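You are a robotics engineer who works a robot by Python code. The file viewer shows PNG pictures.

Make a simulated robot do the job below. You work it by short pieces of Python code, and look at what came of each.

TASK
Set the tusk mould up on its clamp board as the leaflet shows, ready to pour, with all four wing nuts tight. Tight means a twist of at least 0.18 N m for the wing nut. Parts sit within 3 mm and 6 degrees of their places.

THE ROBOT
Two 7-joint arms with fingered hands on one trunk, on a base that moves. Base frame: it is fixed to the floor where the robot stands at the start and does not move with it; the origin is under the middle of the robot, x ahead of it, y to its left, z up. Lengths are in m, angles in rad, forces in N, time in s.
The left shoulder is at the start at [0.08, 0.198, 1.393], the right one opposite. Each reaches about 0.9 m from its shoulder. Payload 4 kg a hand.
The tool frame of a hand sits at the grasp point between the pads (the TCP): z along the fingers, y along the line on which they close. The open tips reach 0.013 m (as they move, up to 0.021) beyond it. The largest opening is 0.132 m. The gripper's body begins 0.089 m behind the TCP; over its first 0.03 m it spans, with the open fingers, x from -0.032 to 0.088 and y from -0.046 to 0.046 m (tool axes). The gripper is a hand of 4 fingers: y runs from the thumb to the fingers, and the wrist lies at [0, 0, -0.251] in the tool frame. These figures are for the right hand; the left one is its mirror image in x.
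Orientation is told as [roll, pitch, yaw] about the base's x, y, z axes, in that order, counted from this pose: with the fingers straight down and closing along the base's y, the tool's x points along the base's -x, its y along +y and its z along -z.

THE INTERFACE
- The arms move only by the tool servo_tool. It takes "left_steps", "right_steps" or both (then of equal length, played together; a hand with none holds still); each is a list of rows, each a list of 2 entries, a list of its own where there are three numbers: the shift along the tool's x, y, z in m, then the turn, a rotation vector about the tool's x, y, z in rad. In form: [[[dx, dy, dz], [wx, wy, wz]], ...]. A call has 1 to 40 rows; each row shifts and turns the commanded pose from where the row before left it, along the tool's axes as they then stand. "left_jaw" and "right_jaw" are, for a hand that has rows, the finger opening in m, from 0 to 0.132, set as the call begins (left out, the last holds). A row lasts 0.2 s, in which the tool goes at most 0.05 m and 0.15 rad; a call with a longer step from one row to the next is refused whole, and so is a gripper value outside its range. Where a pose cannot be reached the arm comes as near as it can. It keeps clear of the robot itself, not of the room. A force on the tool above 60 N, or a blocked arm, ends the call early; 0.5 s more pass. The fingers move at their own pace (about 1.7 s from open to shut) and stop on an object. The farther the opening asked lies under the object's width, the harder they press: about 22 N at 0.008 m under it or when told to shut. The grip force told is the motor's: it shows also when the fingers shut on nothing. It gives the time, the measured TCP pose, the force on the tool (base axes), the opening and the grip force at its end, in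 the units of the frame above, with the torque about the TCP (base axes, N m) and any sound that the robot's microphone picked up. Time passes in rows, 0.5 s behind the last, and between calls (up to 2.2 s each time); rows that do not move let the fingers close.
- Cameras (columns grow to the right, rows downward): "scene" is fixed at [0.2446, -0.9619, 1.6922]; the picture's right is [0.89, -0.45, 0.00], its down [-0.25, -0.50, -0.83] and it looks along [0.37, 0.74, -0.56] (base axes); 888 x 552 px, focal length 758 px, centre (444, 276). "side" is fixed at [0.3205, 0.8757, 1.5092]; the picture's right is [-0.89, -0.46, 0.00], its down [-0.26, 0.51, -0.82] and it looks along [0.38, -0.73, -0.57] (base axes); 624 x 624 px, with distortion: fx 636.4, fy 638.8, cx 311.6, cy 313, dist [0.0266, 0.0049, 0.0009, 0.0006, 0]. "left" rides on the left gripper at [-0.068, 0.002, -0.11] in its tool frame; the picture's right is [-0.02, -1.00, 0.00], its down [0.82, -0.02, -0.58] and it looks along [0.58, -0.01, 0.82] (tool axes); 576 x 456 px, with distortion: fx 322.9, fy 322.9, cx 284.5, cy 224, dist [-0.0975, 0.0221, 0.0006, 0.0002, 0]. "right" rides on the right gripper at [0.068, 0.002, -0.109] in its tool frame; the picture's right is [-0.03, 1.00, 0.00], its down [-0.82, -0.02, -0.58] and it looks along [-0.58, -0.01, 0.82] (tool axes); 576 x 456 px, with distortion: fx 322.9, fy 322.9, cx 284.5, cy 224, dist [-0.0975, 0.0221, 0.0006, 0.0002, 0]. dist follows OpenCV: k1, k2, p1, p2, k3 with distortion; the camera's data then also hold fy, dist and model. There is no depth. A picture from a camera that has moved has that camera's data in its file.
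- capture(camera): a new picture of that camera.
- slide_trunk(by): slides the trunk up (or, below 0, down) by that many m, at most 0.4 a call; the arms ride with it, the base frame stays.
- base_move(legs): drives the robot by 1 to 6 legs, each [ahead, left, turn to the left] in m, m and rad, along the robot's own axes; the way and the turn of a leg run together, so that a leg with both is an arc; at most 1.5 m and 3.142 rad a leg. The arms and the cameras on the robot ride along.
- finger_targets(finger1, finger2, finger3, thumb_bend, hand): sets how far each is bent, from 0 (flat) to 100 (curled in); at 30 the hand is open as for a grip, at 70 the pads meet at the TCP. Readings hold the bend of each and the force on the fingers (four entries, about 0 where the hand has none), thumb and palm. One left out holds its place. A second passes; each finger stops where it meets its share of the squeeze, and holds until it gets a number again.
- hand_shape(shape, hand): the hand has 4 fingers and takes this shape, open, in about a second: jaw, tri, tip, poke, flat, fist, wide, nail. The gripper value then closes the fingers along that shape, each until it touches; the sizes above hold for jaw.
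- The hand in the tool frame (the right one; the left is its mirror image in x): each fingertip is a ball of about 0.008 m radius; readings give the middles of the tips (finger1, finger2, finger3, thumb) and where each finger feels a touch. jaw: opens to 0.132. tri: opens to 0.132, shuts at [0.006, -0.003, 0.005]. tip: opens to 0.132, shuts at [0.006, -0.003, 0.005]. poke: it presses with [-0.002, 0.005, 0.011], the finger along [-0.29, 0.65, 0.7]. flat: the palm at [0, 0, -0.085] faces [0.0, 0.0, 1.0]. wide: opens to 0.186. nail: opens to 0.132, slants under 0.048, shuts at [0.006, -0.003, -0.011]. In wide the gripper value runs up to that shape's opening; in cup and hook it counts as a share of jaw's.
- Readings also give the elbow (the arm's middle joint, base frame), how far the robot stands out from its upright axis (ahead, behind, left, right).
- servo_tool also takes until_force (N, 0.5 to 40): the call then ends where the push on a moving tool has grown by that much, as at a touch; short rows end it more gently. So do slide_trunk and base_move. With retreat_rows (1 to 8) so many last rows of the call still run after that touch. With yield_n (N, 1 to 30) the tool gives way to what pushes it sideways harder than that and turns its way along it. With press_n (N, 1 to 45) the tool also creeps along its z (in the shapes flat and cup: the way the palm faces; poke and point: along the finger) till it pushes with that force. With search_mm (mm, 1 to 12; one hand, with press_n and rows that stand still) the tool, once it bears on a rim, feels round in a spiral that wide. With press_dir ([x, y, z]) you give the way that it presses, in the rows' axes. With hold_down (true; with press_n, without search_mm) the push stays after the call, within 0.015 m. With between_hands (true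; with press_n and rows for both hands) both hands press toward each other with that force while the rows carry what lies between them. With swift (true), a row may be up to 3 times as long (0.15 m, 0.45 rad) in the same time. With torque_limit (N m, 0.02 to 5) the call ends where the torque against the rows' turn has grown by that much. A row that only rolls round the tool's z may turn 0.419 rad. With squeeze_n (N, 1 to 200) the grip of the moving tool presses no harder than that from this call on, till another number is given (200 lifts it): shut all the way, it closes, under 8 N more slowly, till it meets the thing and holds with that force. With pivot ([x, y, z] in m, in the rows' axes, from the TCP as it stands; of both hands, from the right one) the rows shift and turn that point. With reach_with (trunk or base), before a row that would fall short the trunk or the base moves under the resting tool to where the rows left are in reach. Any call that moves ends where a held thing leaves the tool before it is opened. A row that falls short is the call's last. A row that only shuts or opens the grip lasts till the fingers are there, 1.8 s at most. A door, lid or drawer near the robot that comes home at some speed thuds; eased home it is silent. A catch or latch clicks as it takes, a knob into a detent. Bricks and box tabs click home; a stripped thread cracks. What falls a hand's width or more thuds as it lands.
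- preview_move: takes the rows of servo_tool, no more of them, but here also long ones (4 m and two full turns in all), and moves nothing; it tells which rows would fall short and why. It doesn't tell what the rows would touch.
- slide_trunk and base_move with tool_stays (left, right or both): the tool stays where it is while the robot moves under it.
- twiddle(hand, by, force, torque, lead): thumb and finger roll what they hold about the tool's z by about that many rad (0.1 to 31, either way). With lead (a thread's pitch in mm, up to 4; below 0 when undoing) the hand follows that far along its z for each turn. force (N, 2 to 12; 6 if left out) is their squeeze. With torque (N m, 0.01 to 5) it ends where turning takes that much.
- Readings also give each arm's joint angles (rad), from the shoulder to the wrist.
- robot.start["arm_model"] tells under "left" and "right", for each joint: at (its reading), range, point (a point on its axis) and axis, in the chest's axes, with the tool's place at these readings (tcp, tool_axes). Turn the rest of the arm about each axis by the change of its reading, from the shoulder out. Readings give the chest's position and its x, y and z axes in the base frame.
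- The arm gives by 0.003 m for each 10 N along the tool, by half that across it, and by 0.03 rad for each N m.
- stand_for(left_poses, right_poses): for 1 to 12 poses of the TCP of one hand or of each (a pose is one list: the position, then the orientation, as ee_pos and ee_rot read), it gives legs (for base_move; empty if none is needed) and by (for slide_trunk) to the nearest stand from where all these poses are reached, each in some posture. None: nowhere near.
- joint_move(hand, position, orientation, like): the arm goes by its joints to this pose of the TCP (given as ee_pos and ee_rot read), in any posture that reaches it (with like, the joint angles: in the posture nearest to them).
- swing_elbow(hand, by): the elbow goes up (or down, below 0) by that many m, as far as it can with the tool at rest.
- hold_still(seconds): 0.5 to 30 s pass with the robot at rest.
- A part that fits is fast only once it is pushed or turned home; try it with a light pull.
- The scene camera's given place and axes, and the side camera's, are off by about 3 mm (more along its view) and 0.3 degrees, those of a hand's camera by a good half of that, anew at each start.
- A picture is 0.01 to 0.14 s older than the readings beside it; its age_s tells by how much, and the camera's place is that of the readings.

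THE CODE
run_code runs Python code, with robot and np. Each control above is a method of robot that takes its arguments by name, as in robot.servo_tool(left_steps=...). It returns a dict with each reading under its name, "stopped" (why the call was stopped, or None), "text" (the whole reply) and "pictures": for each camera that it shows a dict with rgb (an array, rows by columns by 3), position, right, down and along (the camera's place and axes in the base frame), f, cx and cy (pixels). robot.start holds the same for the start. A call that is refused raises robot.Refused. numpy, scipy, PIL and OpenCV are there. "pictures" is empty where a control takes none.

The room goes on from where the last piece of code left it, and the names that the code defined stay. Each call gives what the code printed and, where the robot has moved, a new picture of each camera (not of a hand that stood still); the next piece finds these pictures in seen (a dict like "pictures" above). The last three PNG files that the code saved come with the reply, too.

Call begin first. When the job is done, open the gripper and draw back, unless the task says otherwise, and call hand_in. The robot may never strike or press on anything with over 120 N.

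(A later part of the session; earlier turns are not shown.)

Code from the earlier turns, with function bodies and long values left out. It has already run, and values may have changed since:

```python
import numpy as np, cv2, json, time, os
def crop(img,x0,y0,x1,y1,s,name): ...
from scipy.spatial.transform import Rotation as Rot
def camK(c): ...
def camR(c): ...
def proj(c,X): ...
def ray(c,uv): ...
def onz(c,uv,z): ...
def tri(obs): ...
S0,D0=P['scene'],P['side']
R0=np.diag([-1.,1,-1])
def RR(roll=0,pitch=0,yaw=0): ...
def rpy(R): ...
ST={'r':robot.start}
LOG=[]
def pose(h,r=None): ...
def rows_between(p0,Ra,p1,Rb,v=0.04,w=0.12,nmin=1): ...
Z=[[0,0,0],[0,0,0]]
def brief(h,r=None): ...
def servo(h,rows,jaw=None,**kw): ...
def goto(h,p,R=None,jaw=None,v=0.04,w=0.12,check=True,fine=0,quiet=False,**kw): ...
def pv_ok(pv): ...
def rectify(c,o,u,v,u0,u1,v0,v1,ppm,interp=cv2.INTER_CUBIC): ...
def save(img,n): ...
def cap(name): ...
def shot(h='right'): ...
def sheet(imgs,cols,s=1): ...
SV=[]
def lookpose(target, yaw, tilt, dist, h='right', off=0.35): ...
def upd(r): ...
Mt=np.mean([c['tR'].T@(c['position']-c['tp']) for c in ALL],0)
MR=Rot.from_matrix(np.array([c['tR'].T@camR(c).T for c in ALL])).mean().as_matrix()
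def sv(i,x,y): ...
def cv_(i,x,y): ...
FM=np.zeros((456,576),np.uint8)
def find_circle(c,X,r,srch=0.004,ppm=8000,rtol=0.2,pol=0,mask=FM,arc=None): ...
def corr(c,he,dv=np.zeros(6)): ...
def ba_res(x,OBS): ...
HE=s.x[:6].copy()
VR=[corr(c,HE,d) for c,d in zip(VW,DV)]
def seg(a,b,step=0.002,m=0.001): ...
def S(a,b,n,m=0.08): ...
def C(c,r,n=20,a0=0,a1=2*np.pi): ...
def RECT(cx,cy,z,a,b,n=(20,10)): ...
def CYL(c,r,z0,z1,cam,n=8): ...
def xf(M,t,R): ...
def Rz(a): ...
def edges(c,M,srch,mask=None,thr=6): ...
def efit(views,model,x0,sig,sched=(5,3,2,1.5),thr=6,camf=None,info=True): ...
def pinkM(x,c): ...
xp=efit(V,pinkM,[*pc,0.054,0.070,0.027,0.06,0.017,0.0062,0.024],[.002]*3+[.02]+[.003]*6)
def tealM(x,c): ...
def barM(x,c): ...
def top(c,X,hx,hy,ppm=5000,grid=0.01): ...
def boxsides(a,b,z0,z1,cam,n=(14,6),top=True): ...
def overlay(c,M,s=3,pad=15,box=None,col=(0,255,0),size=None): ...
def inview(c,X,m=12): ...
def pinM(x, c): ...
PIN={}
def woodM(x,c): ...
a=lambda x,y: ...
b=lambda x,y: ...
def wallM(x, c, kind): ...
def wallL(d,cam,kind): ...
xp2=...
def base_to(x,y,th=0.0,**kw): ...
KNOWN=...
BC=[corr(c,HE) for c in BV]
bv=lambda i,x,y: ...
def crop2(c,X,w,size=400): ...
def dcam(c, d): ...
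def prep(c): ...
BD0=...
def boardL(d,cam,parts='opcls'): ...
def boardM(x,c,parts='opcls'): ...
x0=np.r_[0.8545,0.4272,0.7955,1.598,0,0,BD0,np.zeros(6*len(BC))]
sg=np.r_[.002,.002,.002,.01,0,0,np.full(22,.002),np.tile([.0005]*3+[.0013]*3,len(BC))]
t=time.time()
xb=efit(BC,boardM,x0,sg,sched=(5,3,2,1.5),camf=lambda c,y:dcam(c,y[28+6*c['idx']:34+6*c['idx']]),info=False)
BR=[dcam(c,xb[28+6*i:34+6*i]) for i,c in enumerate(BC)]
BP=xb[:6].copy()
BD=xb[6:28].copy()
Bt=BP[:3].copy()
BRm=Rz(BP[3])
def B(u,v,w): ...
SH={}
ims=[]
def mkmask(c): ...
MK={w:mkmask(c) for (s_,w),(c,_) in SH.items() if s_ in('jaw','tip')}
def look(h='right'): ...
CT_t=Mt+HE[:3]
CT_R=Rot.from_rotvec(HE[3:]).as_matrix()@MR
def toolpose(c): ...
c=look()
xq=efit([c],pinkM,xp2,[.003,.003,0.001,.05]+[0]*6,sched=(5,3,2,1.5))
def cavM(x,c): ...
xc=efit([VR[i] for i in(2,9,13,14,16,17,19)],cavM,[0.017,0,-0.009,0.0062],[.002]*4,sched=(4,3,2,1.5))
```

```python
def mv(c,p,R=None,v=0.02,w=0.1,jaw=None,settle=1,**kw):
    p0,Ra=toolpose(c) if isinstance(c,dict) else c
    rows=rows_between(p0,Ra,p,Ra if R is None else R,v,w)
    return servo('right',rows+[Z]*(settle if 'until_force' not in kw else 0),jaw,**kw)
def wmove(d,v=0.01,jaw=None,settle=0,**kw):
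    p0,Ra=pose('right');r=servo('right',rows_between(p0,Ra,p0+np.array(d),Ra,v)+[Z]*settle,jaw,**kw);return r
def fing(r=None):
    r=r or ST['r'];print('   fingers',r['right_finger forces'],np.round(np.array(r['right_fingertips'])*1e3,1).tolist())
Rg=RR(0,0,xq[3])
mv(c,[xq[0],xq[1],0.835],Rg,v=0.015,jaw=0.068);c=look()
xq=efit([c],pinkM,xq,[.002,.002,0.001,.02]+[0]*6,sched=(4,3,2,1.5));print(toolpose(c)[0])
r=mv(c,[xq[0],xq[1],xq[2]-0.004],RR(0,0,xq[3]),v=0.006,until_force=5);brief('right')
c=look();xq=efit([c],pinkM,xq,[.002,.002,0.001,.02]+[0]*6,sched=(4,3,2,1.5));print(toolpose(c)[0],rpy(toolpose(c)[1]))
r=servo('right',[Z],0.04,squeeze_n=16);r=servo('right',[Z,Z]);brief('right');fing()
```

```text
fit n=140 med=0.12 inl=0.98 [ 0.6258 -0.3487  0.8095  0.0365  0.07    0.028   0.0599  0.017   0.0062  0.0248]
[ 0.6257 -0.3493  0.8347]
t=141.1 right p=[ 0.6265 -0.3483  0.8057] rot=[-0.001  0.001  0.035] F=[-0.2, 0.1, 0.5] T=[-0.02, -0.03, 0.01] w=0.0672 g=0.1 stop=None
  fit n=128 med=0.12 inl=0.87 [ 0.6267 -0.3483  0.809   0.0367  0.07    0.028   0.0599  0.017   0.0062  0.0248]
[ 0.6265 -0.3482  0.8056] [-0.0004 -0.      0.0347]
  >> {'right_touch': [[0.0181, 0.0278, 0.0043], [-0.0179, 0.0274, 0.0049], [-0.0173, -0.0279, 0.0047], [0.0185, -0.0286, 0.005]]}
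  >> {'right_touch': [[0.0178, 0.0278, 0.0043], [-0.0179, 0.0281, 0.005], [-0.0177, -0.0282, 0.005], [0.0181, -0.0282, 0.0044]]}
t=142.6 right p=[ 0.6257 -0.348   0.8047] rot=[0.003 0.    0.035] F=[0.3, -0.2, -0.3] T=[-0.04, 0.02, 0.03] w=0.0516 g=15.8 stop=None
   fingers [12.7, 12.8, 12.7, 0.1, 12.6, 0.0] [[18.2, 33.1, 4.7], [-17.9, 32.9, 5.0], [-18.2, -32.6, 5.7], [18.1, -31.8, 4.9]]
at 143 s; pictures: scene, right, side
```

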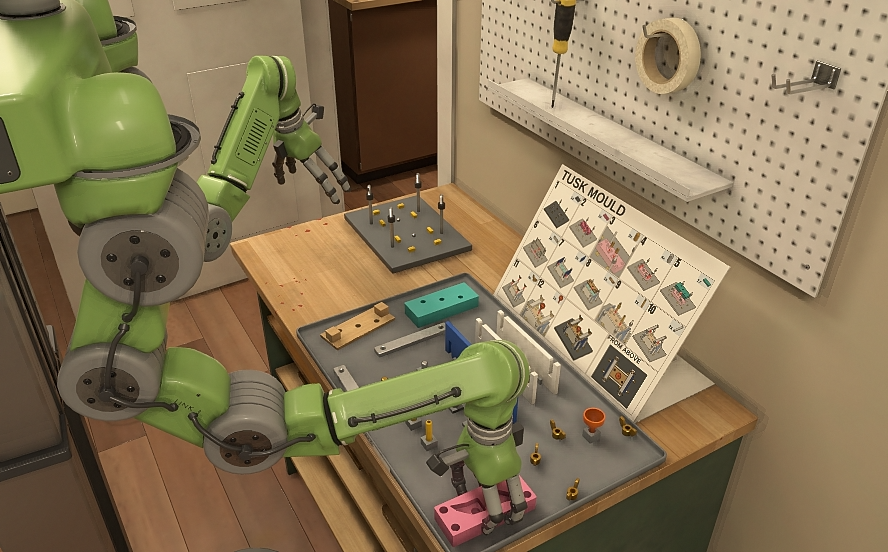

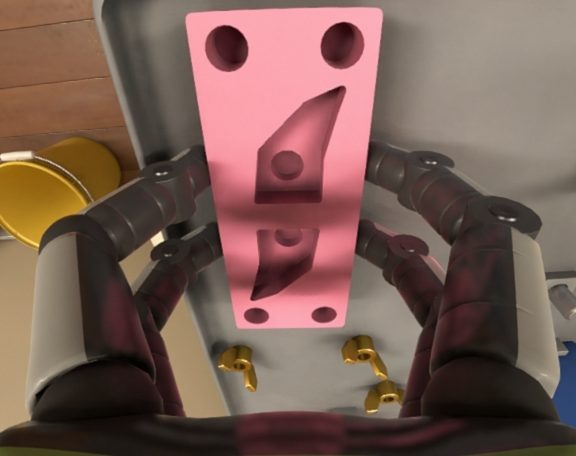

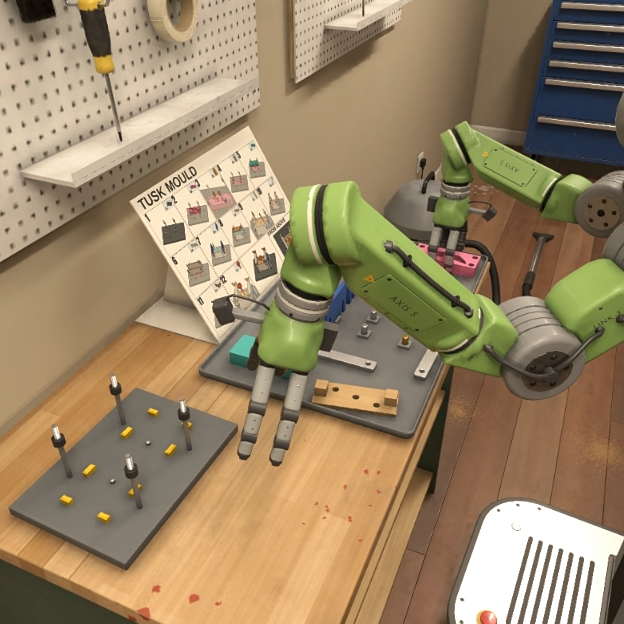

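```python
KNOWN|={'right_touch','left_touch'}
def toolcam(c):
    o=dict(c);o['position']=CT_t.copy();o['right'],o['down'],o['along']=CT_R.T;return o
def rigid_fit(c,Lf,t0,R0_,st=0.001,sr=0.01,sched=(4,3,2,1.5),name='',mask=None,thr=6):
    # Lf(cam_local)->points; pose t,R in the frame of c
    M=Lf(R0_.T@(c['position']-t0))
    M=M[np.abs(M[:,:3]).max(1)<5]
    if mask is not None: c=dict(c);c['mask']=mask
    mod=lambda x,c:xf(M,t0+x[:3],Rot.from_rotvec(x[3:]).as_matrix()@R0_)
    x=efit([c],mod,np.zeros(6),np.r_[np.ones(3)*st,np.ones(3)*sr],sched=sched,info=False,thr=thr)
    f=ST['fit'];ST['M']=mod(x,c)
    if name: print('  %s n=%d med=%.2f inl=%.2f d(mm)=%s r(mrad)=%s'%(name,f['n'],f['med'],f['inl'],np.round(x[:3]*1e3,2),np.round(x[3:]*1e3,1)))
    return t0+x[:3],Rot.from_rotvec(x[3:]).as_matrix()@R0_
def hullmask(c,pts,d=5):
    m=np.zeros((456,576),np.uint8);uv=np.clip(proj(c,pts),-2000,2000)
    cv2.fillConvexPoly(m,cv2.convexHull(uv.astype(np.int32)),1);return cv2.dilate(m,np.ones((d,d),np.uint8)) if d else m
def boxpts(a,b,z0,z1,cx=0,cy=0):
    s=np.linspace(-1,1,5)
    return np.array([(cx+a*i,cy+b*j,z) for i in s for j in s for z in(z0,z1)])
def pinkL(cam,holes=True): return np.vstack([RECT(0,0,0,0.07,0.028)]+[C((i*0.06,j*0.017,0),0.0062) for i in(-1,1) for j in(-1,1)])
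ENV={'solid':[],'extra':[]}   # board-frame occluders and extra edge models
def occluded(cam,Pts,boxes):
    occ=np.zeros(len(Pts),bool)
    for lo,hi in boxes:
        d=Pts-cam;d=np.where(np.abs(d)<1e-9,1e-9,d)
        t1=(np.array(lo)-cam)/d;t2=(np.array(hi)-cam)/d
        tn=np.minimum(t1,t2).max(1);tf=np.maximum(t1,t2).min(1)
        occ|=(tn<tf)&(tn<0.985)&(tf>0)&((np.minimum(tf,1)-tn)*np.linalg.norm(d,axis=1)>0.0015)
    return occ
def envL(cam):
    M=np.vstack([boardL(BD,cam,ENV.get('parts','opcls'))]+[f(cam) for f in ENV['extra']])
    M=M[np.abs(M[:,:3]).max(1)<5]
    return M[~occluded(cam,M[:,:3],ENV['solid'])]
def locate(c,held=None,name='board',sched=(5,3,2,1.5)):
    # returns tool pose in the nominal world frame as told by the board in the picture
    m=c['mask'].copy()
    if held is not None: m|=hullmask(toolcam(c),held)
    t,R=rigid_fit(c,envL,Bt,BRm,st=0.0012,sr=np.array([0.002,0.002,0.004]),name=name,mask=m,sched=sched)
    ST['Mb']=ST['M'];D=BRm@R.T
    o=dict(c);o['position']=Bt+D@(c['position']-t)
    for k in('right','down','along'): o[k]=D@c[k]
    o['raw']=c;return o
wmove([0,0,0.03],v=0.006);brief('right')
wmove([0,0,0.14],v=0.025,settle=1);brief('right')
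c=look();tp,tR=toolpose(c)
Ht,HR=rigid_fit(toolcam(c),pinkL,np.array([0,0,-0.0045]),R0.copy(),st=0.002,sr=0.02,name='held',sched=(6,4,2,1.5));print(Ht)
goto('right',[0.72,-0.25,0.975],RR(0,0,1.6),w=0.1)
base_to(0.24,0.60)
goto('right',B(0,0,0.165),RR(0,0,1.6),v=0.03);servo('right',[Z])
c=look();Ht,HR=rigid_fit(toolcam(c),pinkL,Ht,HR,name='held')
hp=lambda:boxpts(0.07,0.028,-0.026,0)@HR.T+Ht
cl=locate(c,hp());print(toolpose(cl)[0],rpy(toolpose(cl)[1]))
save(overlay(c,ST['Mb'],box=(0,0,576,456),s=2),'a.png')
```

```text
t=143.9 right p=[ 0.6261 -0.3477  0.8354] rot=[ 0.001 -0.002  0.033] F=[-0.7, 0.0, -3.1] T=[-0.03, -0.03, -0.01] w=0.0515 g=16.1 stop=None
t=145.5 right p=[ 0.6264 -0.3487  0.9766] rot=[ 0.001 -0.003  0.036] F=[-0.5, -0.7, -1.6] T=[-0.02, 0.02, -0.01] w=0.0514 g=16.1 stop=None
  held n=128 med=0.19 inl=0.87 d(mm)=[-0.16 -0.22  0.18] r(mrad)=[-0.3  0.3  0.2]
[-0.0002 -0.0002 -0.0043]
t=149.3 right p=[ 0.7189 -0.2495  0.9732] rot=[ 0.007 -0.001  1.594] F=[-0.3, -0.2, -1.7] T=[0.02, 0.0, -0.01] w=0.0514 g=16.3 stop=None
base [0.2443, 0.5951, 0.005] chest [0.2457, 0.5932, 1.2954] None
t=155.3 right p=[0.8546 0.4296 0.9603] rot=[0.  0.  1.6] F=[-1.0, 0.0, -2.1] T=[0.01, -0.01, 0.0] w=0.0516 g=16.1 stop=None
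  held n=128 med=0.18 inl=0.88 d(mm)=[0.08 0.01 0.04] r(mrad)=[0.1 0.  0.4]
  board n=116 med=0.14 inl=0.88 d(mm)=[-0.14  0.54 -0.46] r(mrad)=[0.6 0.6 1.1]
[0.8549 0.4287 0.9616] [-0.0032  0.0003  1.5999]
at 156 s; pictures: scene, right, left, side, a.png
```

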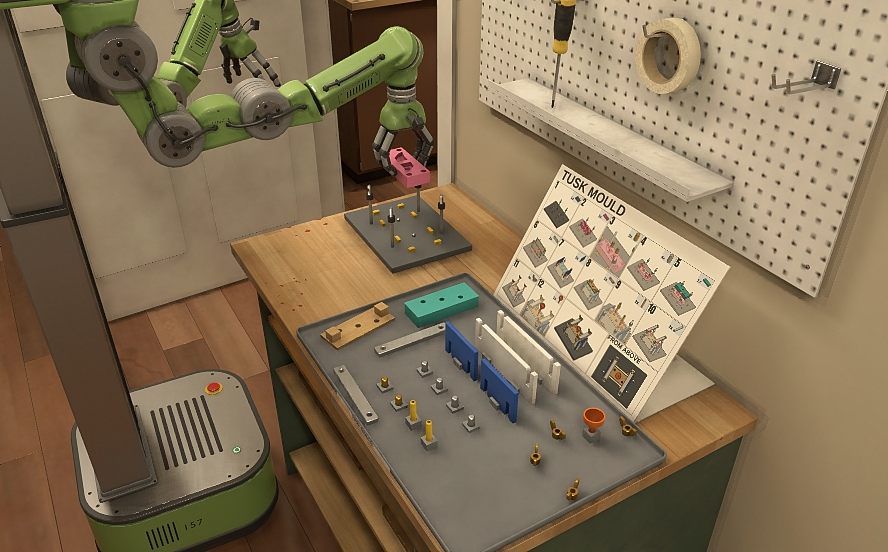

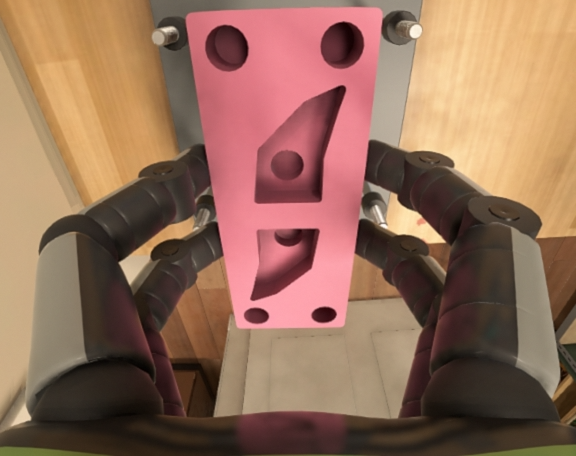

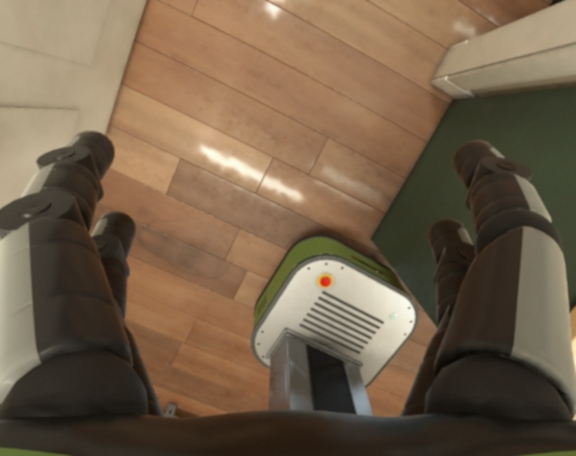

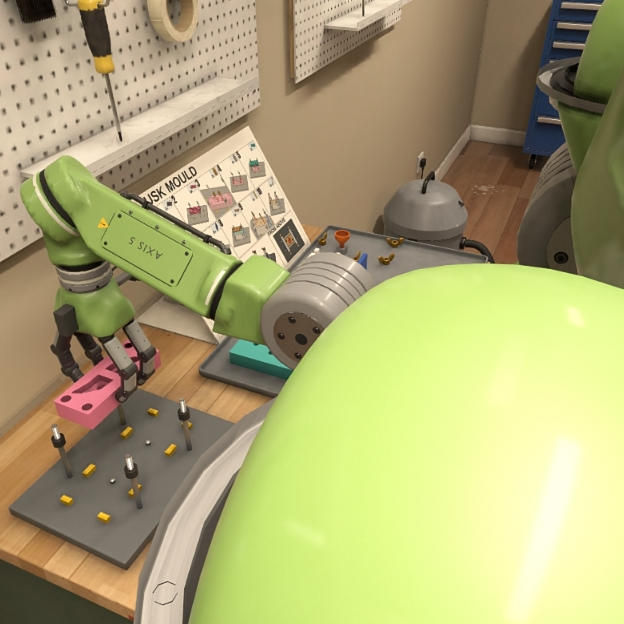

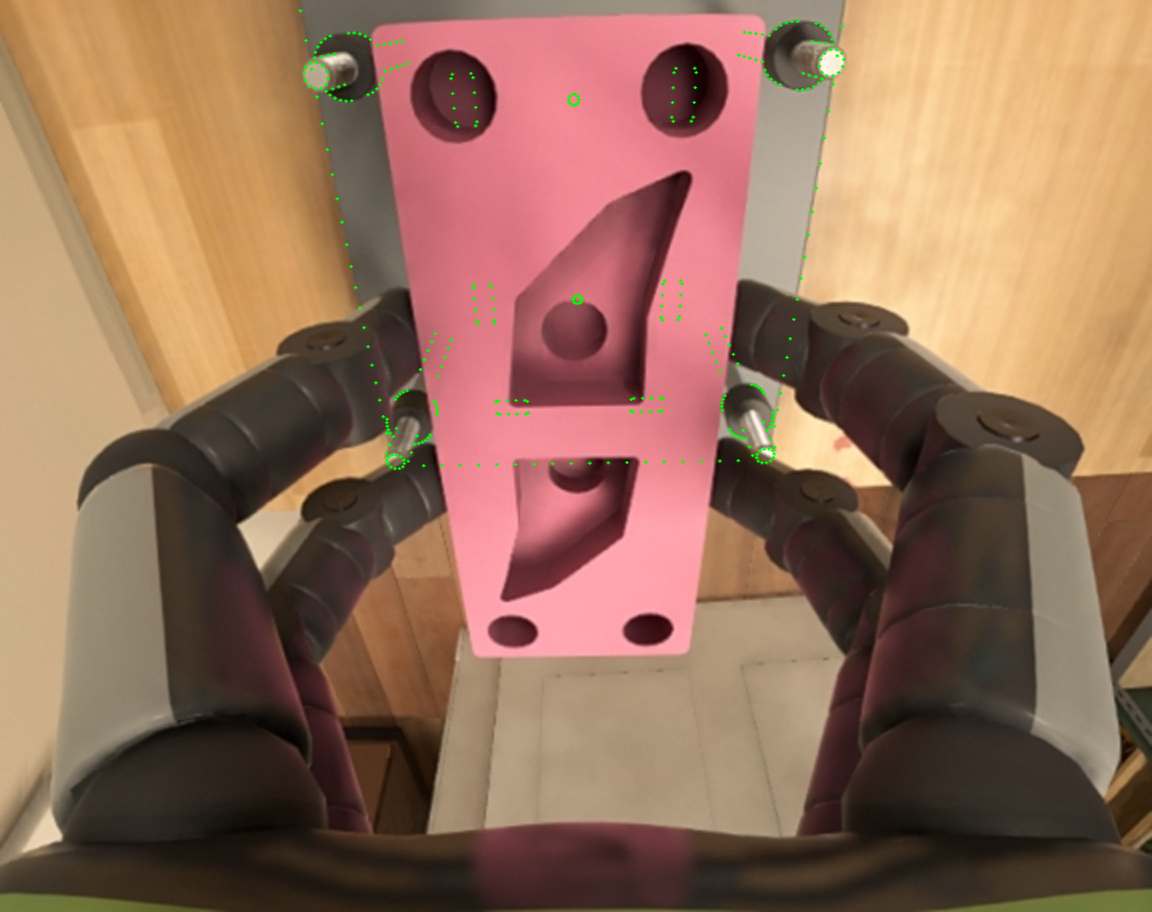

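```python
H={'t':Ht,'R':HR,'L':pinkL,'pts':boxpts(0.07,0.028,-0.026,0)}
def observe(refit=True,verbose=True):
    c=look()
    if refit and H.get('L'):
        H['t'],H['R']=rigid_fit(toolcam(c),H['L'],H['t'],H['R'],st=H.get('st',0.001),sr=H.get('sr',0.01),name='held' if verbose else '',mask=H.get('mask'),sched=H.get('sched',(4,3,2,1.5)));ST['Mh']=ST['M']
    cl=locate(c,H['pts']@H['R'].T+H['t'] if H.get('pts') is not None else None,name='board' if verbose else '')
    p,R=toolpose(cl);ST['c']=c;ST['cl']=cl
    return cl,p,R
def objB(p,R):
    return BRm.T@(p+R@H['t']-Bt),Rot.from_matrix(BRm.T@R@H['R']).as_rotvec()
def align(uvw,yaw=0.0,n=4,tol=0.00035,rtol=0.005,v=0.015,Robj=None,verbose=False,gain=1.0):
    Ro=BRm@Rz(yaw) if Robj is None else Robj
    for i in range(n+1):
        cl,p,R=observe(verbose=verbose)
        Rd=Ro@H['R'].T;pd=B(*uvw)-Rd@H['t']
        o,orv=objB(p,R);e=o-uvw;er=Rot.from_matrix(BRm.T@R@Rd.T@BRm).as_rotvec()
        print('  obj err mm',np.round(e*1e3,2),'rot mrad',np.round(er*1e3,1),'n',ST['fit']['n'],'inl %.2f'%ST['fit']['inl'],'F',ST['r']['right_ft_force'])
        if (np.linalg.norm(e[:2])<tol and abs(e[2])<0.0012 and np.linalg.norm(er)<rtol) or i==n: break
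        r=mv((p,R),pd,Rd,v=v)
        if r['stopped']: print('STOP',r['stopped']);break
    return e
def show(n='a.png',s=2):
    c=ST['c'];im=overlay(c,ST['Mb'],box=(0,0,576,456),s=s)
    if H.get('L'):
        for p in proj(toolcam(c),ST['Mh'][:,:3]): cv2.circle(im,(int((p[0]+.5)*s-.5),int((p[1]+.5)*s-.5)),1,(0,0,255),-1)
    save(im,n)
align(np.array([0,0,0.075]),n=1,v=0.02)
align(np.array([0,0,0.039]),n=4,v=0.012)
show()
```

```text
obj err mm [ 1.57 -0.43 94.4 ] rot mrad [-3.   0.7 -0.2] n 116 inl 0.87 F [-1.0, 0.0, -2.1]
  obj err mm [ 0.03  0.   -0.37] rot mrad [1.9 1.8 0.4] n 136 inl 0.94 F [0.1, 0.1, -1.9]
  obj err mm [ 0.04  0.01 35.61] rot mrad [2.1 1.6 0.4] n 136 inl 0.96 F [0.1, 0.1, -1.9]
  obj err mm [-0.18 -0.96  0.47] rot mrad [7.5 0.7 2.1] n 93 inl 0.87 F [0.1, 0.0, -2.0]
  obj err mm [-0.08  0.07 -0.8 ] rot mrad [-3.9 -2.6  1.8] n 96 inl 0.89 F [-0.3, -0.3, -1.9]
  obj err mm [0.1  0.22 0.19] rot mrad [-3.3 -1.6 -7.1] n 92 inl 0.90 F [0.3, 0.9, -1.0]
  obj err mm [-0.08 -0.16  0.66] rot mrad [6.2 1.8 2.6] n 94 inl 0.87 F [0.8, -1.0, -2.5]
at 160 s; pictures: scene, right, side, a.png
```

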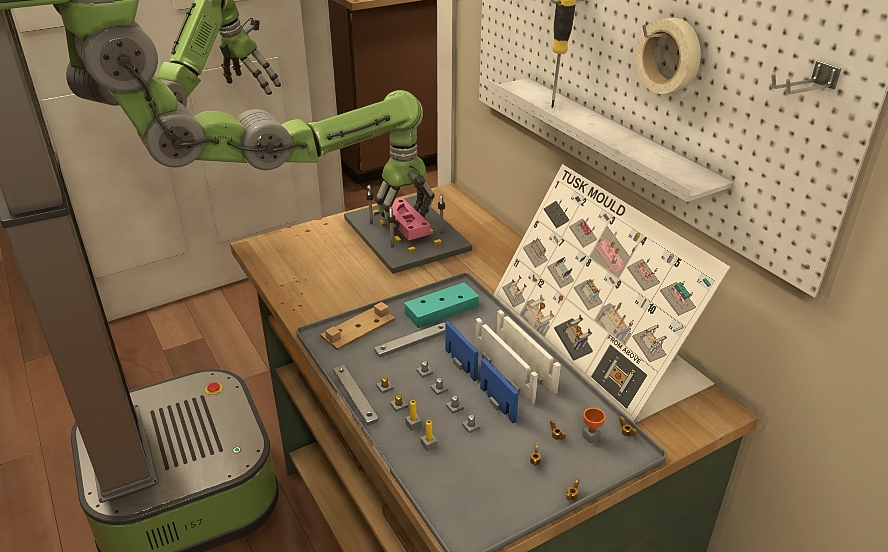

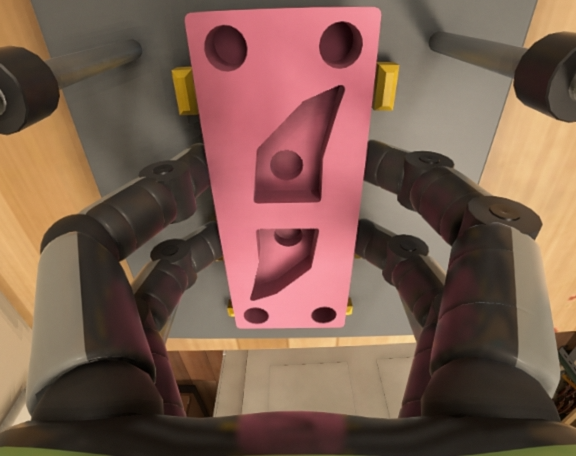

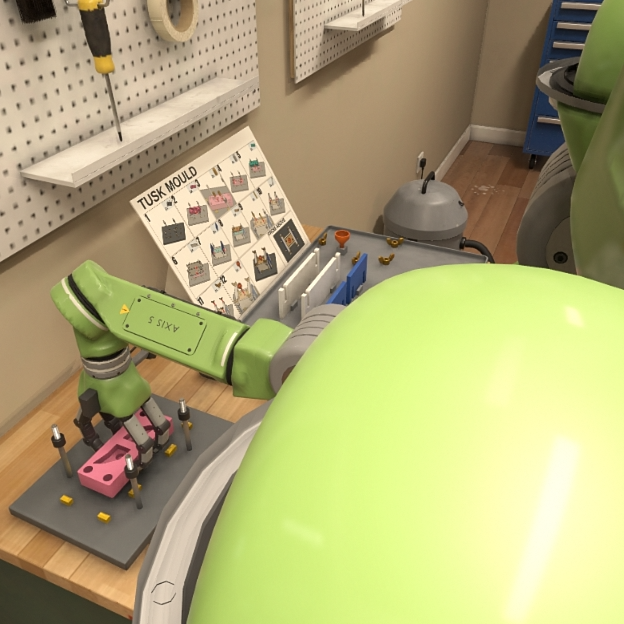

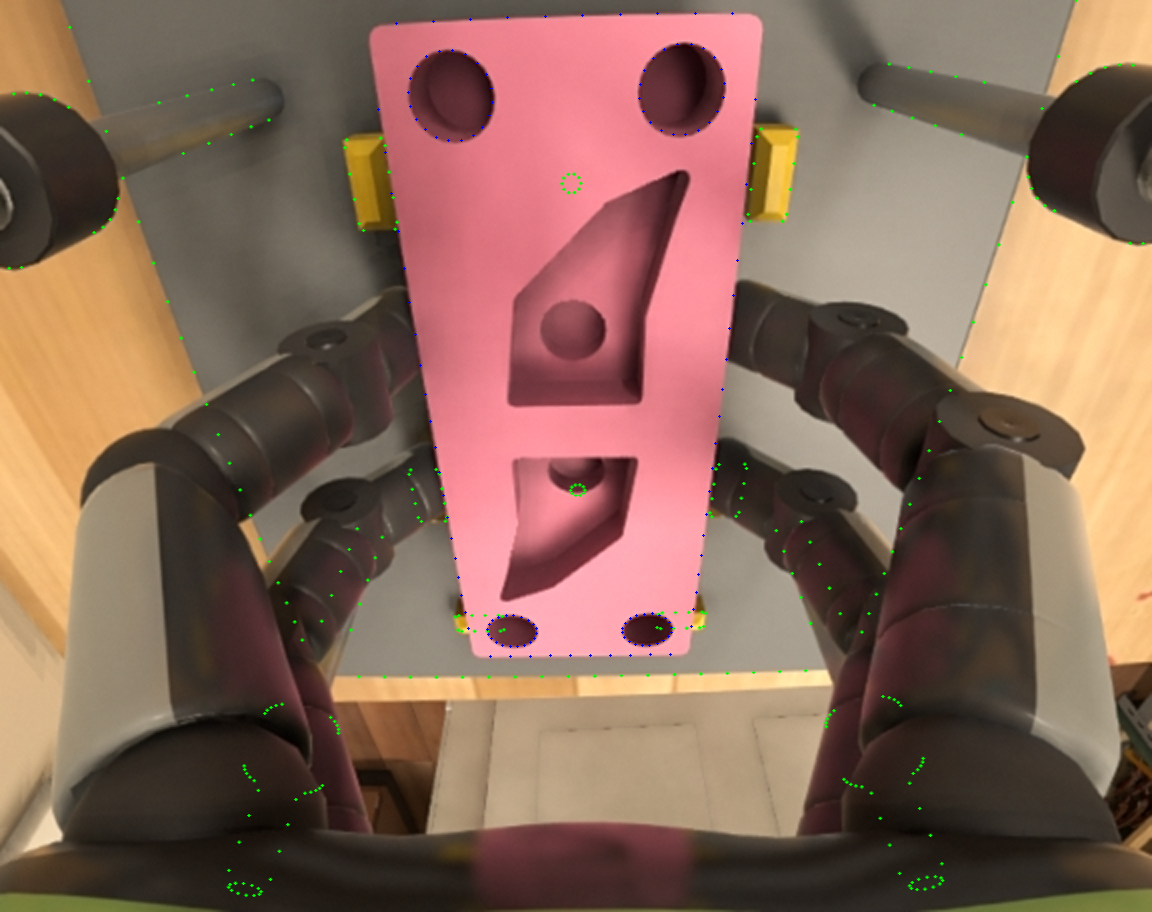

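```python
def down(d,F=5,v=0.002,**kw):
    p,R=pose('right');n=int(np.ceil(d/v));row=[(R.T@np.array([0,0,-d/n])).tolist(),[0,0,0]]
    r=servo('right',[row]*n,until_force=F,**kw);brief('right');return r
def status():
    cl,p,R=observe(verbose=False);o,orv=objB(p,R);print('  obj at mm',np.round(o*1e3,2),'rot',np.round(orv*1e3,1),'held t',np.round(H['t']*1e3,1),'F',ST['r']['right_ft_force'],'inl %.2f'%ST['fit']['inl']);return o
down(0.017,F=5);status()
```

```text
>> {'stopped in row 9 (right hand)': "the force on the tool changed by as much as was asked; the commanded pose now lies on the row's line, as far along as the tool got"}
t=162.6 right p=[0.8534 0.4267 0.8197] rot=[0.001 0.005 1.598] F=[0.9, 0.3, -1.8] T=[0.02, -0.03, -0.04] w=0.0512 g=16.2 stop=stopped in row 9 (right hand): the force on the tool changed by as much as was asked; the commanded pose now lies on the row's line, as far along as the tool got
  obj at mm [-0.    0.38 27.26] rot [ 1.1  3.5 -0.4] held t [-0.1 -0.5 -4.4] F [0.9, 0.3, -1.8] inl 0.84
at 163 s; pictures: scene, right, side
```

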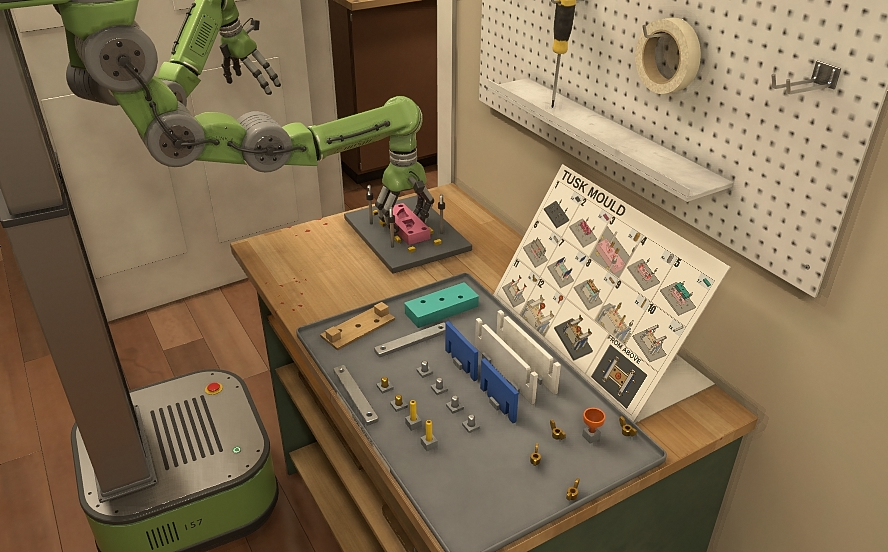

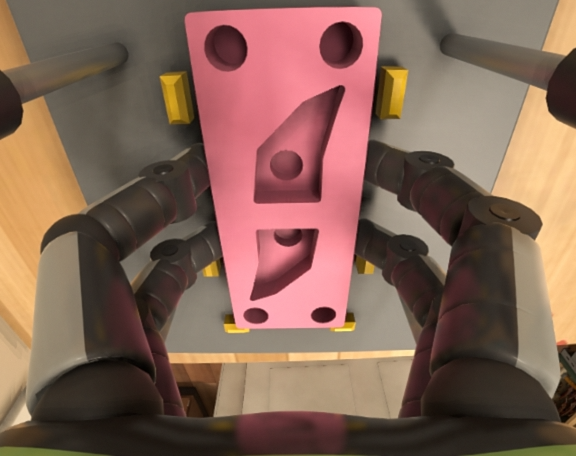

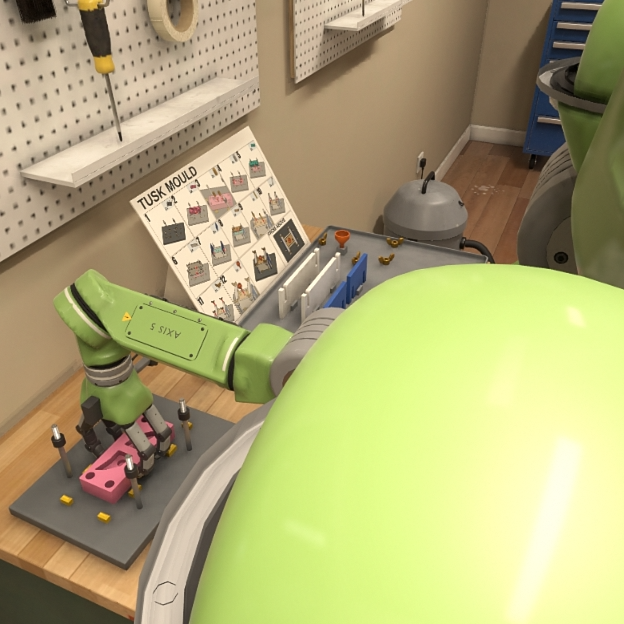

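```python
def upd(r):
    ST['r']=r; LOG.append(r['text'])
    ex_={k:v for k,v in r.items() if k not in KNOWN and k not in('pictures',) and 'mean' not in k and not k.startswith('stopped in row')}
    if ex_: print('  >>',ex_)
    return r
def brief(h='right',r=None):
    r=r or ST['r']
    print(f"t={r['time']:.1f} {h} p={np.array(r[h+'_ee_pos'])} rot={np.array(r[h+'_ee_rot'])} F={r.get(h+'_mean force',r[h+'_ft_force'])} T={r[h+'_wrist_torque']} w={r[h+'_grip_width']} g={r[h+'_grasp_force']} stop={(r['stopped'] or '')[:75]}")
servo('right',[Z]*5,press_n=10);brief();status()
servo('right',[Z,Z],0.07);brief()
wmove([0,0,0.02],v=0.005);wmove([0,0,0.06],v=0.02,settle=1)
H={};cl,p,R=observe()
t,Rp=rigid_fit(cl,pinkL,B(0,0,0.026),BRm,st=0.002,sr=0.01,name='pink');print(BRm.T@(t-Bt)*1e3,Rot.from_matrix(BRm.T@Rp).as_rotvec()*1e3)
```

```text
t=164.0 right p=[0.854  0.4264 0.819 ] rot=[-0.004  0.003  1.599] F=[-2.43, -0.24, 6.65] T=[-0.02, -0.04, -0.01] w=0.0508 g=15.3 stop=
  obj at mm [-0.    0.34 27.2 ] rot [-0.3  4.   0. ] held t [-0.  -0.1 -5.2] F [-3.6, -0.9, 8.6] inl 0.82
t=166.2 right p=[0.8532 0.4263 0.8195] rot=[-0.001  0.004  1.6  ] F=[0.14, -0.09, -0.07] T=[0.0, 0.0, 0.04] w=0.0688 g=0.0 stop=
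  board n=240 med=0.14 inl=0.90 d(mm)=[-1.15 -0.88 -0.46] r(mrad)=[-0.8  1.1 -0.4]
  pink n=140 med=0.10 inl=1.00 d(mm)=[ 0.05 -0.05  1.28] r(mrad)=[-5.1 -1.4  1.6]
[-0.0534 -0.052  27.2757] [-1.2733  5.1228  1.6166]
at 169 s; pictures: scene, right, side
```

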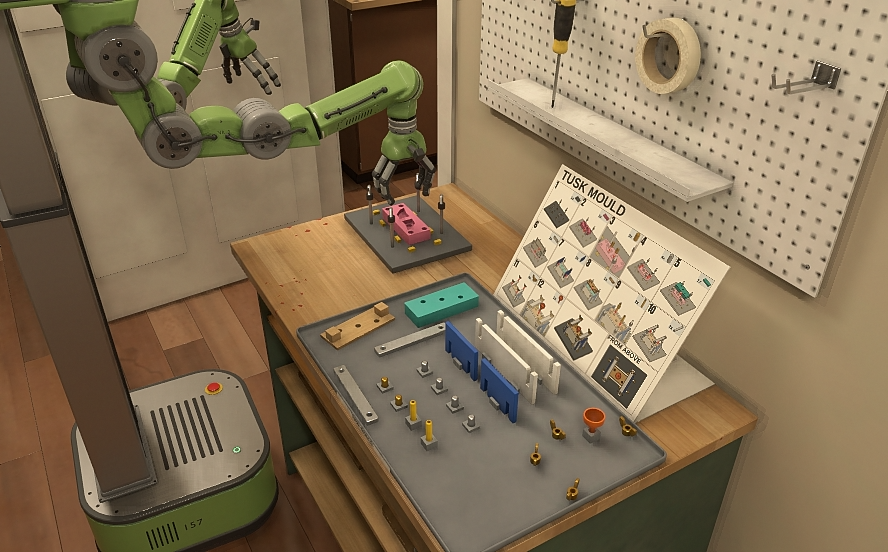

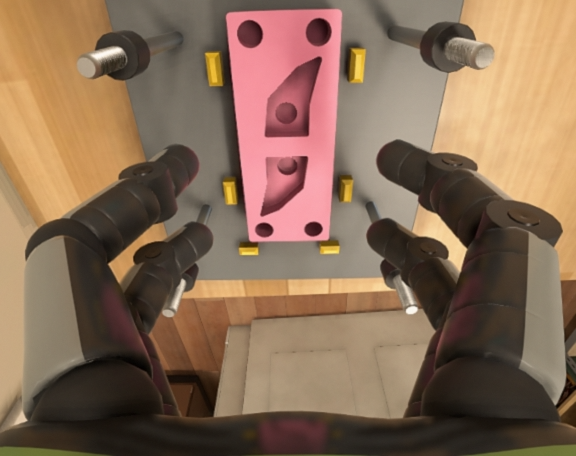

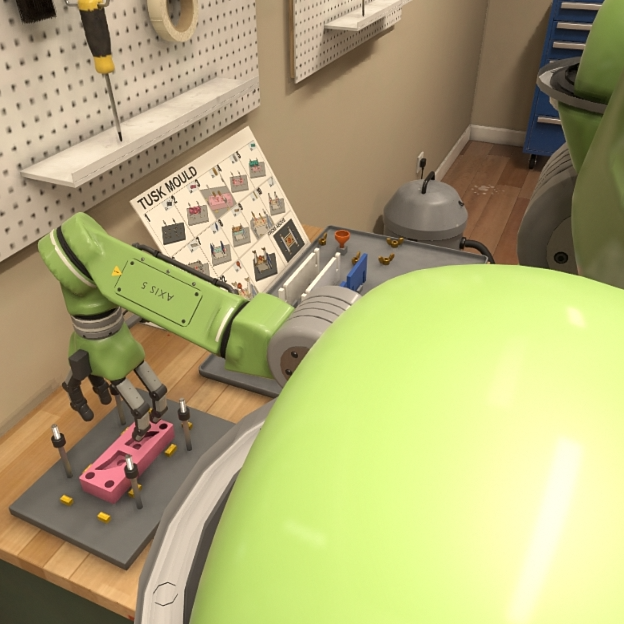

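```python
PZ=0.0272
ENV['solid']=[((-0.07,-0.028,0),(0.07,0.028,PZ-0.0002))]
def pinkE(cam): return xf(pinkL(cam),np.array([0,0,PZ]),np.eye(3))
ENV['extra']=[pinkE];ENV['parts']='opcl'
p,R=pose('right');goto('right',[p[0],p[1],0.97],R,v=0.02)
goto('right',[0.70,0.40,0.97],RR(0,0,0))
base_to(0.19,0.10)
def onx(c,uv,x):
    c=toolcam(c);v=ray(c,uv);return c['position']+v*((x-c['position'][0])/v[:,0])[:,None]
print('profile',onx(SH['tri',0.012][0],[(304,160),(320,141),(375,150),(400,153),(440,185),(490,205),(505,250),(530,330),(540,380),(345,190),(400,225),(415,260),(422,380)],0.018)*1e3)
ims=[]
for a in [(68,55,55,68),(68,100,100,68),(55,68,68,55)]:
    r=upd(robot.finger_targets(finger1=a[0],finger2=a[1],finger3=a[2],thumb_bend=a[3],hand='right'));servo('right',[Z,Z]);print(a,ST['r']['right_bend'],ST['r']['right_grip_width'],ST['r']['right_shape']);fing();ims.append(look()['rgb'])
save(sheet(ims,3),'a.png')
```

```text
t=169.8 right p=[0.853  0.4263 0.9703] rot=[-0.003  0.004  1.6  ] F=[0.8, -0.3, 0.1] T=[0.0, 0.01, 0.01] w=0.0688 g=0.1 stop=
t=173.0 right p=[0.7008 0.4004 0.9694] rot=[-0.003  0.002 -0.002] F=[-0.6, -0.2, -0.2] T=[0.02, -0.03, -0.03] w=0.0688 g=0.1 stop=
base [0.1843, 0.0997, -0.007] chest [0.1854, 0.098, 1.3065] None
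profile [[ 18.       6.6026   7.9739]
 [ 18.      14.6889  28.055 ]
 [ 18.      36.6482  16.9966]
 [ 18.      46.2288  13.6496]
 [ 18.      51.9745 -13.7859]
 [ 18.      62.9338 -26.8708]
 [ 18.      55.5707 -48.3732]
 [ 18.      47.2941 -72.5692]
 [ 18.      42.9393 -82.7182]
 [ 18.      18.9124 -16.3784]
 [ 18.      31.2963 -36.5895]
 [ 18.      30.7693 -51.2124]
 [ 18.      22.3801 -81.4892]]
(68, 55, 55, 68) [68.0, 55.0, 55.0, 69.0] 0.0072 fingers
   fingers [0.0, 0.0, 0.0, 0.1, 0.1, 0.0] [[18.0, 11.4, 5.6], [-17.9, 33.1, 5.6], [-17.9, -33.0, 4.7], [17.9, -11.3, 6.2]]
(68, 100, 100, 68) [68.0, 73.0, 73.0, 69.0] 0.0071 fingers
   fingers [0.1, 0.0, 0.1, 0.0, 0.0, 0.1] [[18.0, 11.4, 5.6], [-17.4, 5.8, -3.2], [-18.5, -6.2, -2.7], [17.9, -11.3, 6.2]]
(55, 68, 68, 55) [55.0, 68.0, 68.0, 55.0] 0.0503 fingers
   fingers [0.0, 0.0, 0.1, 0.0, 0.0, 0.0] [[18.0, 33.0, 5.1], [-17.8, 11.6, 5.0], [-18.4, -11.5, 5.0], [18.0, -32.9, 4.3]]
at 182 s; pictures: scene, right, left, side, a.png
```

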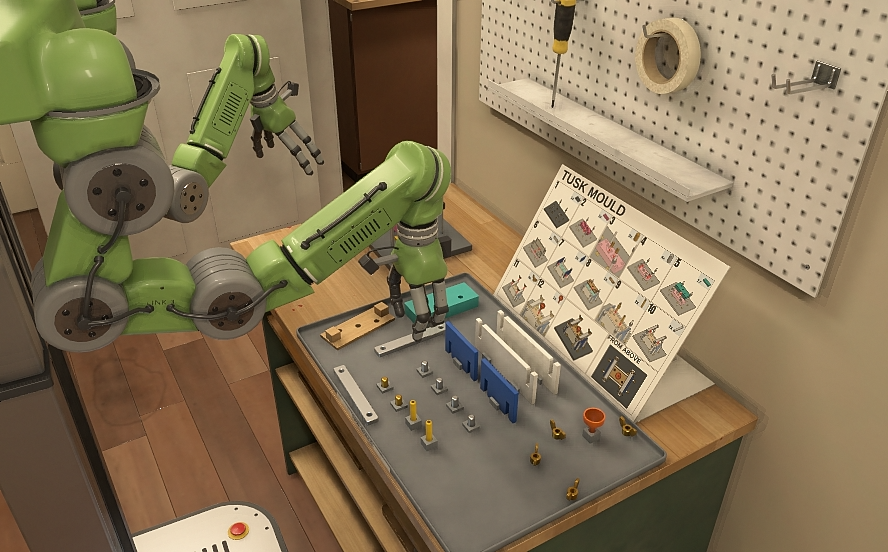

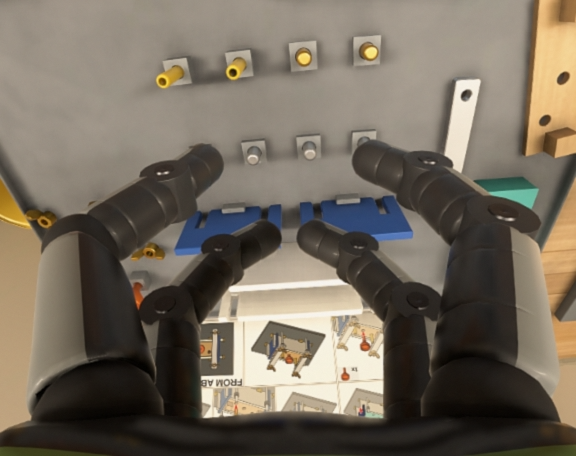

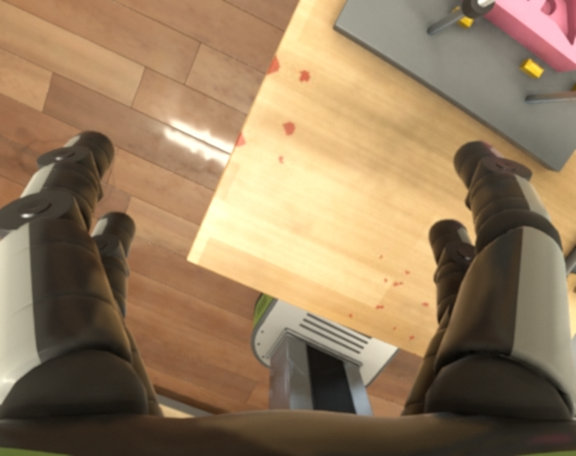

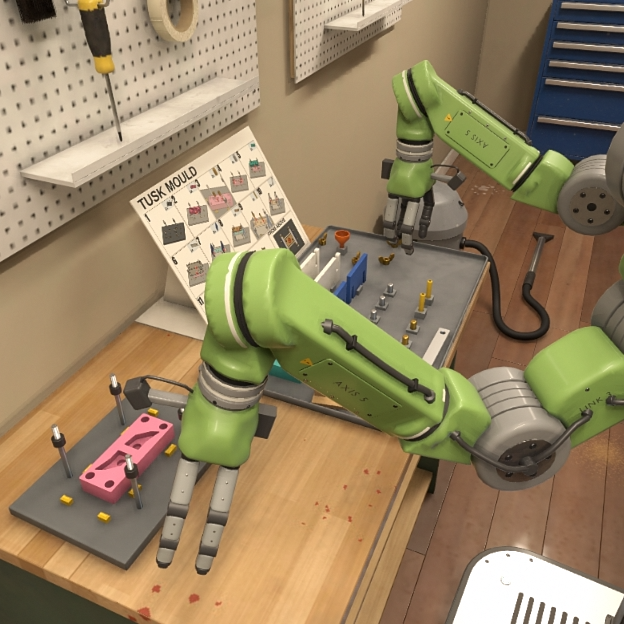

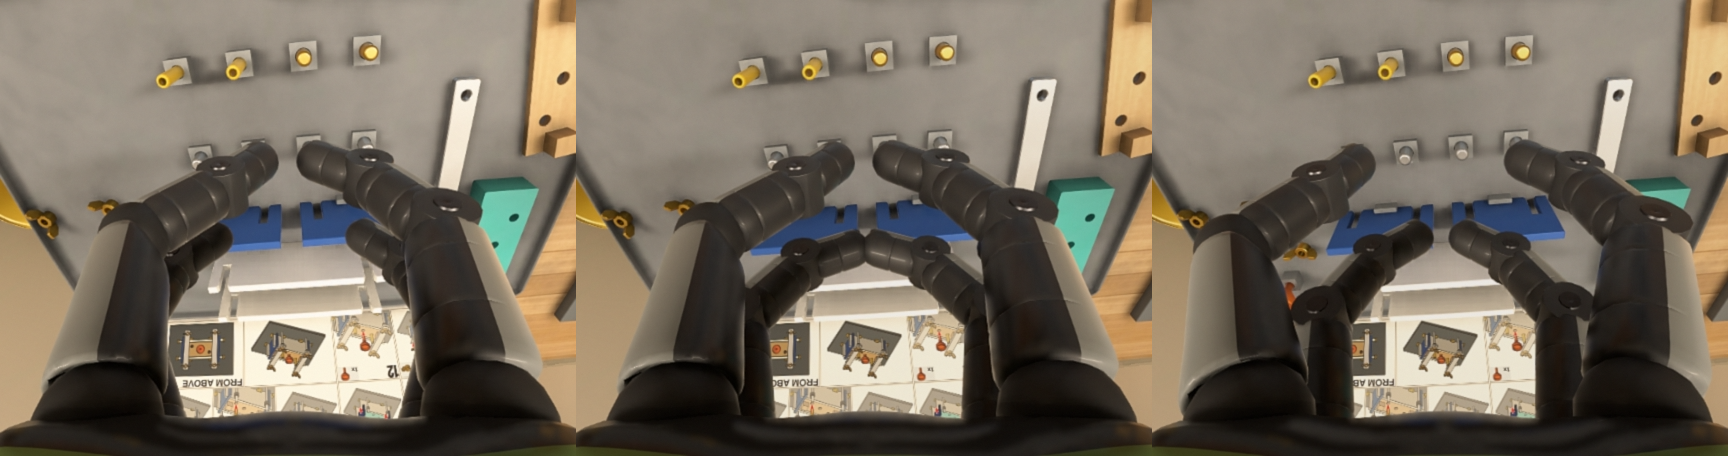

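```python
def ft(a=None,b=None):
    # a: near pair (finger1, thumb); b: far pair (finger2, finger3)
    k={}
    if a is not None: k.update(finger1=float(a),thumb_bend=float(a))
    if b is not None: k.update(finger2=float(b),finger3=float(b))
    return upd(robot.finger_targets(hand='right',**k))
def tipmask(ba,bb):
    return None
def look(h='right'):
    c=prep(corr(shot(h),HE));r=ST['r'];T=np.array(r['right_fingertips'])
    wn=T[0,1]-T[3,1]-0.016;wf=T[1,1]-T[2,1]-0.016;m=np.zeros((456,576),np.uint8)
    for w in {wn,wf}:
        ks=sorted(MK,key=lambda k:abs(k-w))
        m|=MK[ks[0]] if abs(ks[0]-w)<0.004 else MK[ks[0]]|MK[ks[1]]
    if abs(wn-wf)>0.006 and wn<wf: pass
    c['mask']=m;c['tips']=T
    return c
def tipsonly(c,r=0.0088):
    # tight mask: the four balls and what lies outboard of them
    m=np.zeros((456,576),np.uint8);tc=toolcam(c);T=c['tips']
    sph=np.random.RandomState(0).randn(200,3);sph/=np.linalg.norm(sph,axis=1)[:,None]
    for t in T:
        s=np.sign(t[1]);m|=hullmask(tc,np.vstack([t+sph*r,t+[0,s*0.02,-0.014]+sph*0.011]),0)
    m[:,:200]|=c['mask'][:,:200];m[:,376:]|=c['mask'][:,376:];m[400:]=1
    return m
def pinfit(k,c,sched=(4,3,2,1.5)):
    cc=dict(c);cc['mask']=tipsonly(c)
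    x=PIN[k].copy();dz=x[2]-x[5]
    mod=lambda y,c:pinM(np.r_[y[0],y[1],y[2],x[3],x[4],y[2]-dz,x[6],y[3]],c)
    y=efit([cc],mod,[x[0],x[1],x[2],x[7]],[.0015,.0015,.0005,.005],sched=sched,info=False);ST['M']=mod(y,c)
    p,R=toolpose(c);print('  pin',y[:3],'in tool',np.round(R.T@(y[:3]-p)*1e3,2),'n',ST['fit']['n'],'inl %.2f'%ST['fit']['inl'])
    return y[:3]
def approach_pin(k,yaw,px=0.018,depth=0.0035,b=(63,57)):
    R=RR(0,0,yaw);off=lambda h:R@np.array([px,0,0.0053-depth+h])
    X=PIN[k][:3]
    ft(*b);goto('right',X-off(0.10),R,quiet=True)
    goto('right',X-off(0.045),R,v=0.02,quiet=True);servo('right',[Z])
    c=look();X=pinfit(k,c,(6,4,2,1.5));mv(c,X-off(0.014),R,v=0.012)
    c=look();X=pinfit(k,c);p,Ra=toolpose(c);r=mv(c,X-Ra@np.array([px,0,0.0053-depth]),Ra,v=0.004,until_force=4)
    for i in range(4):
        servo('right',[Z]) if i==0 else None
        c=look();X=pinfit(k,c);p,Ra=toolpose(c);e=Ra.T@(X-p)-[px,0,0.0053-depth]
        if np.abs(e).max()<0.0005 or i==3: break
        servo('right',[[(e*0.9).tolist(),[0,0,0]],Z])
    ST['c']=c;brief();return Ra.T@(X-p),Ra.T
t0,R0h=approach_pin('c2',0.0)
c0=ST['c'];M0=ST['M']
save(overlay(c0,M0,box=(228,100,348,220),s=6),'a.png')
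```

```text
pin [ 0.603  -0.0344  0.8037] in tool [18.58 -0.92 48.43] n 64 inl 0.77
  pin [ 0.6017 -0.034   0.8044] in tool [18.89  0.19 14.69] n 56 inl 0.70
  pin [ 0.6026 -0.0345  0.8045] in tool [18.25  0.41  1.91] n 56 inl 0.73
t=188.6 right p=[ 0.6203 -0.0357  0.807 ] rot=[-0.001 -0.003  0.003] F=[-0.37, -0.13, -0.38] T=[0.02, 0.01, 0.01] w=0.0241 g=0.1 stop=
at 189 s; pictures: scene, right, side, a.png
```

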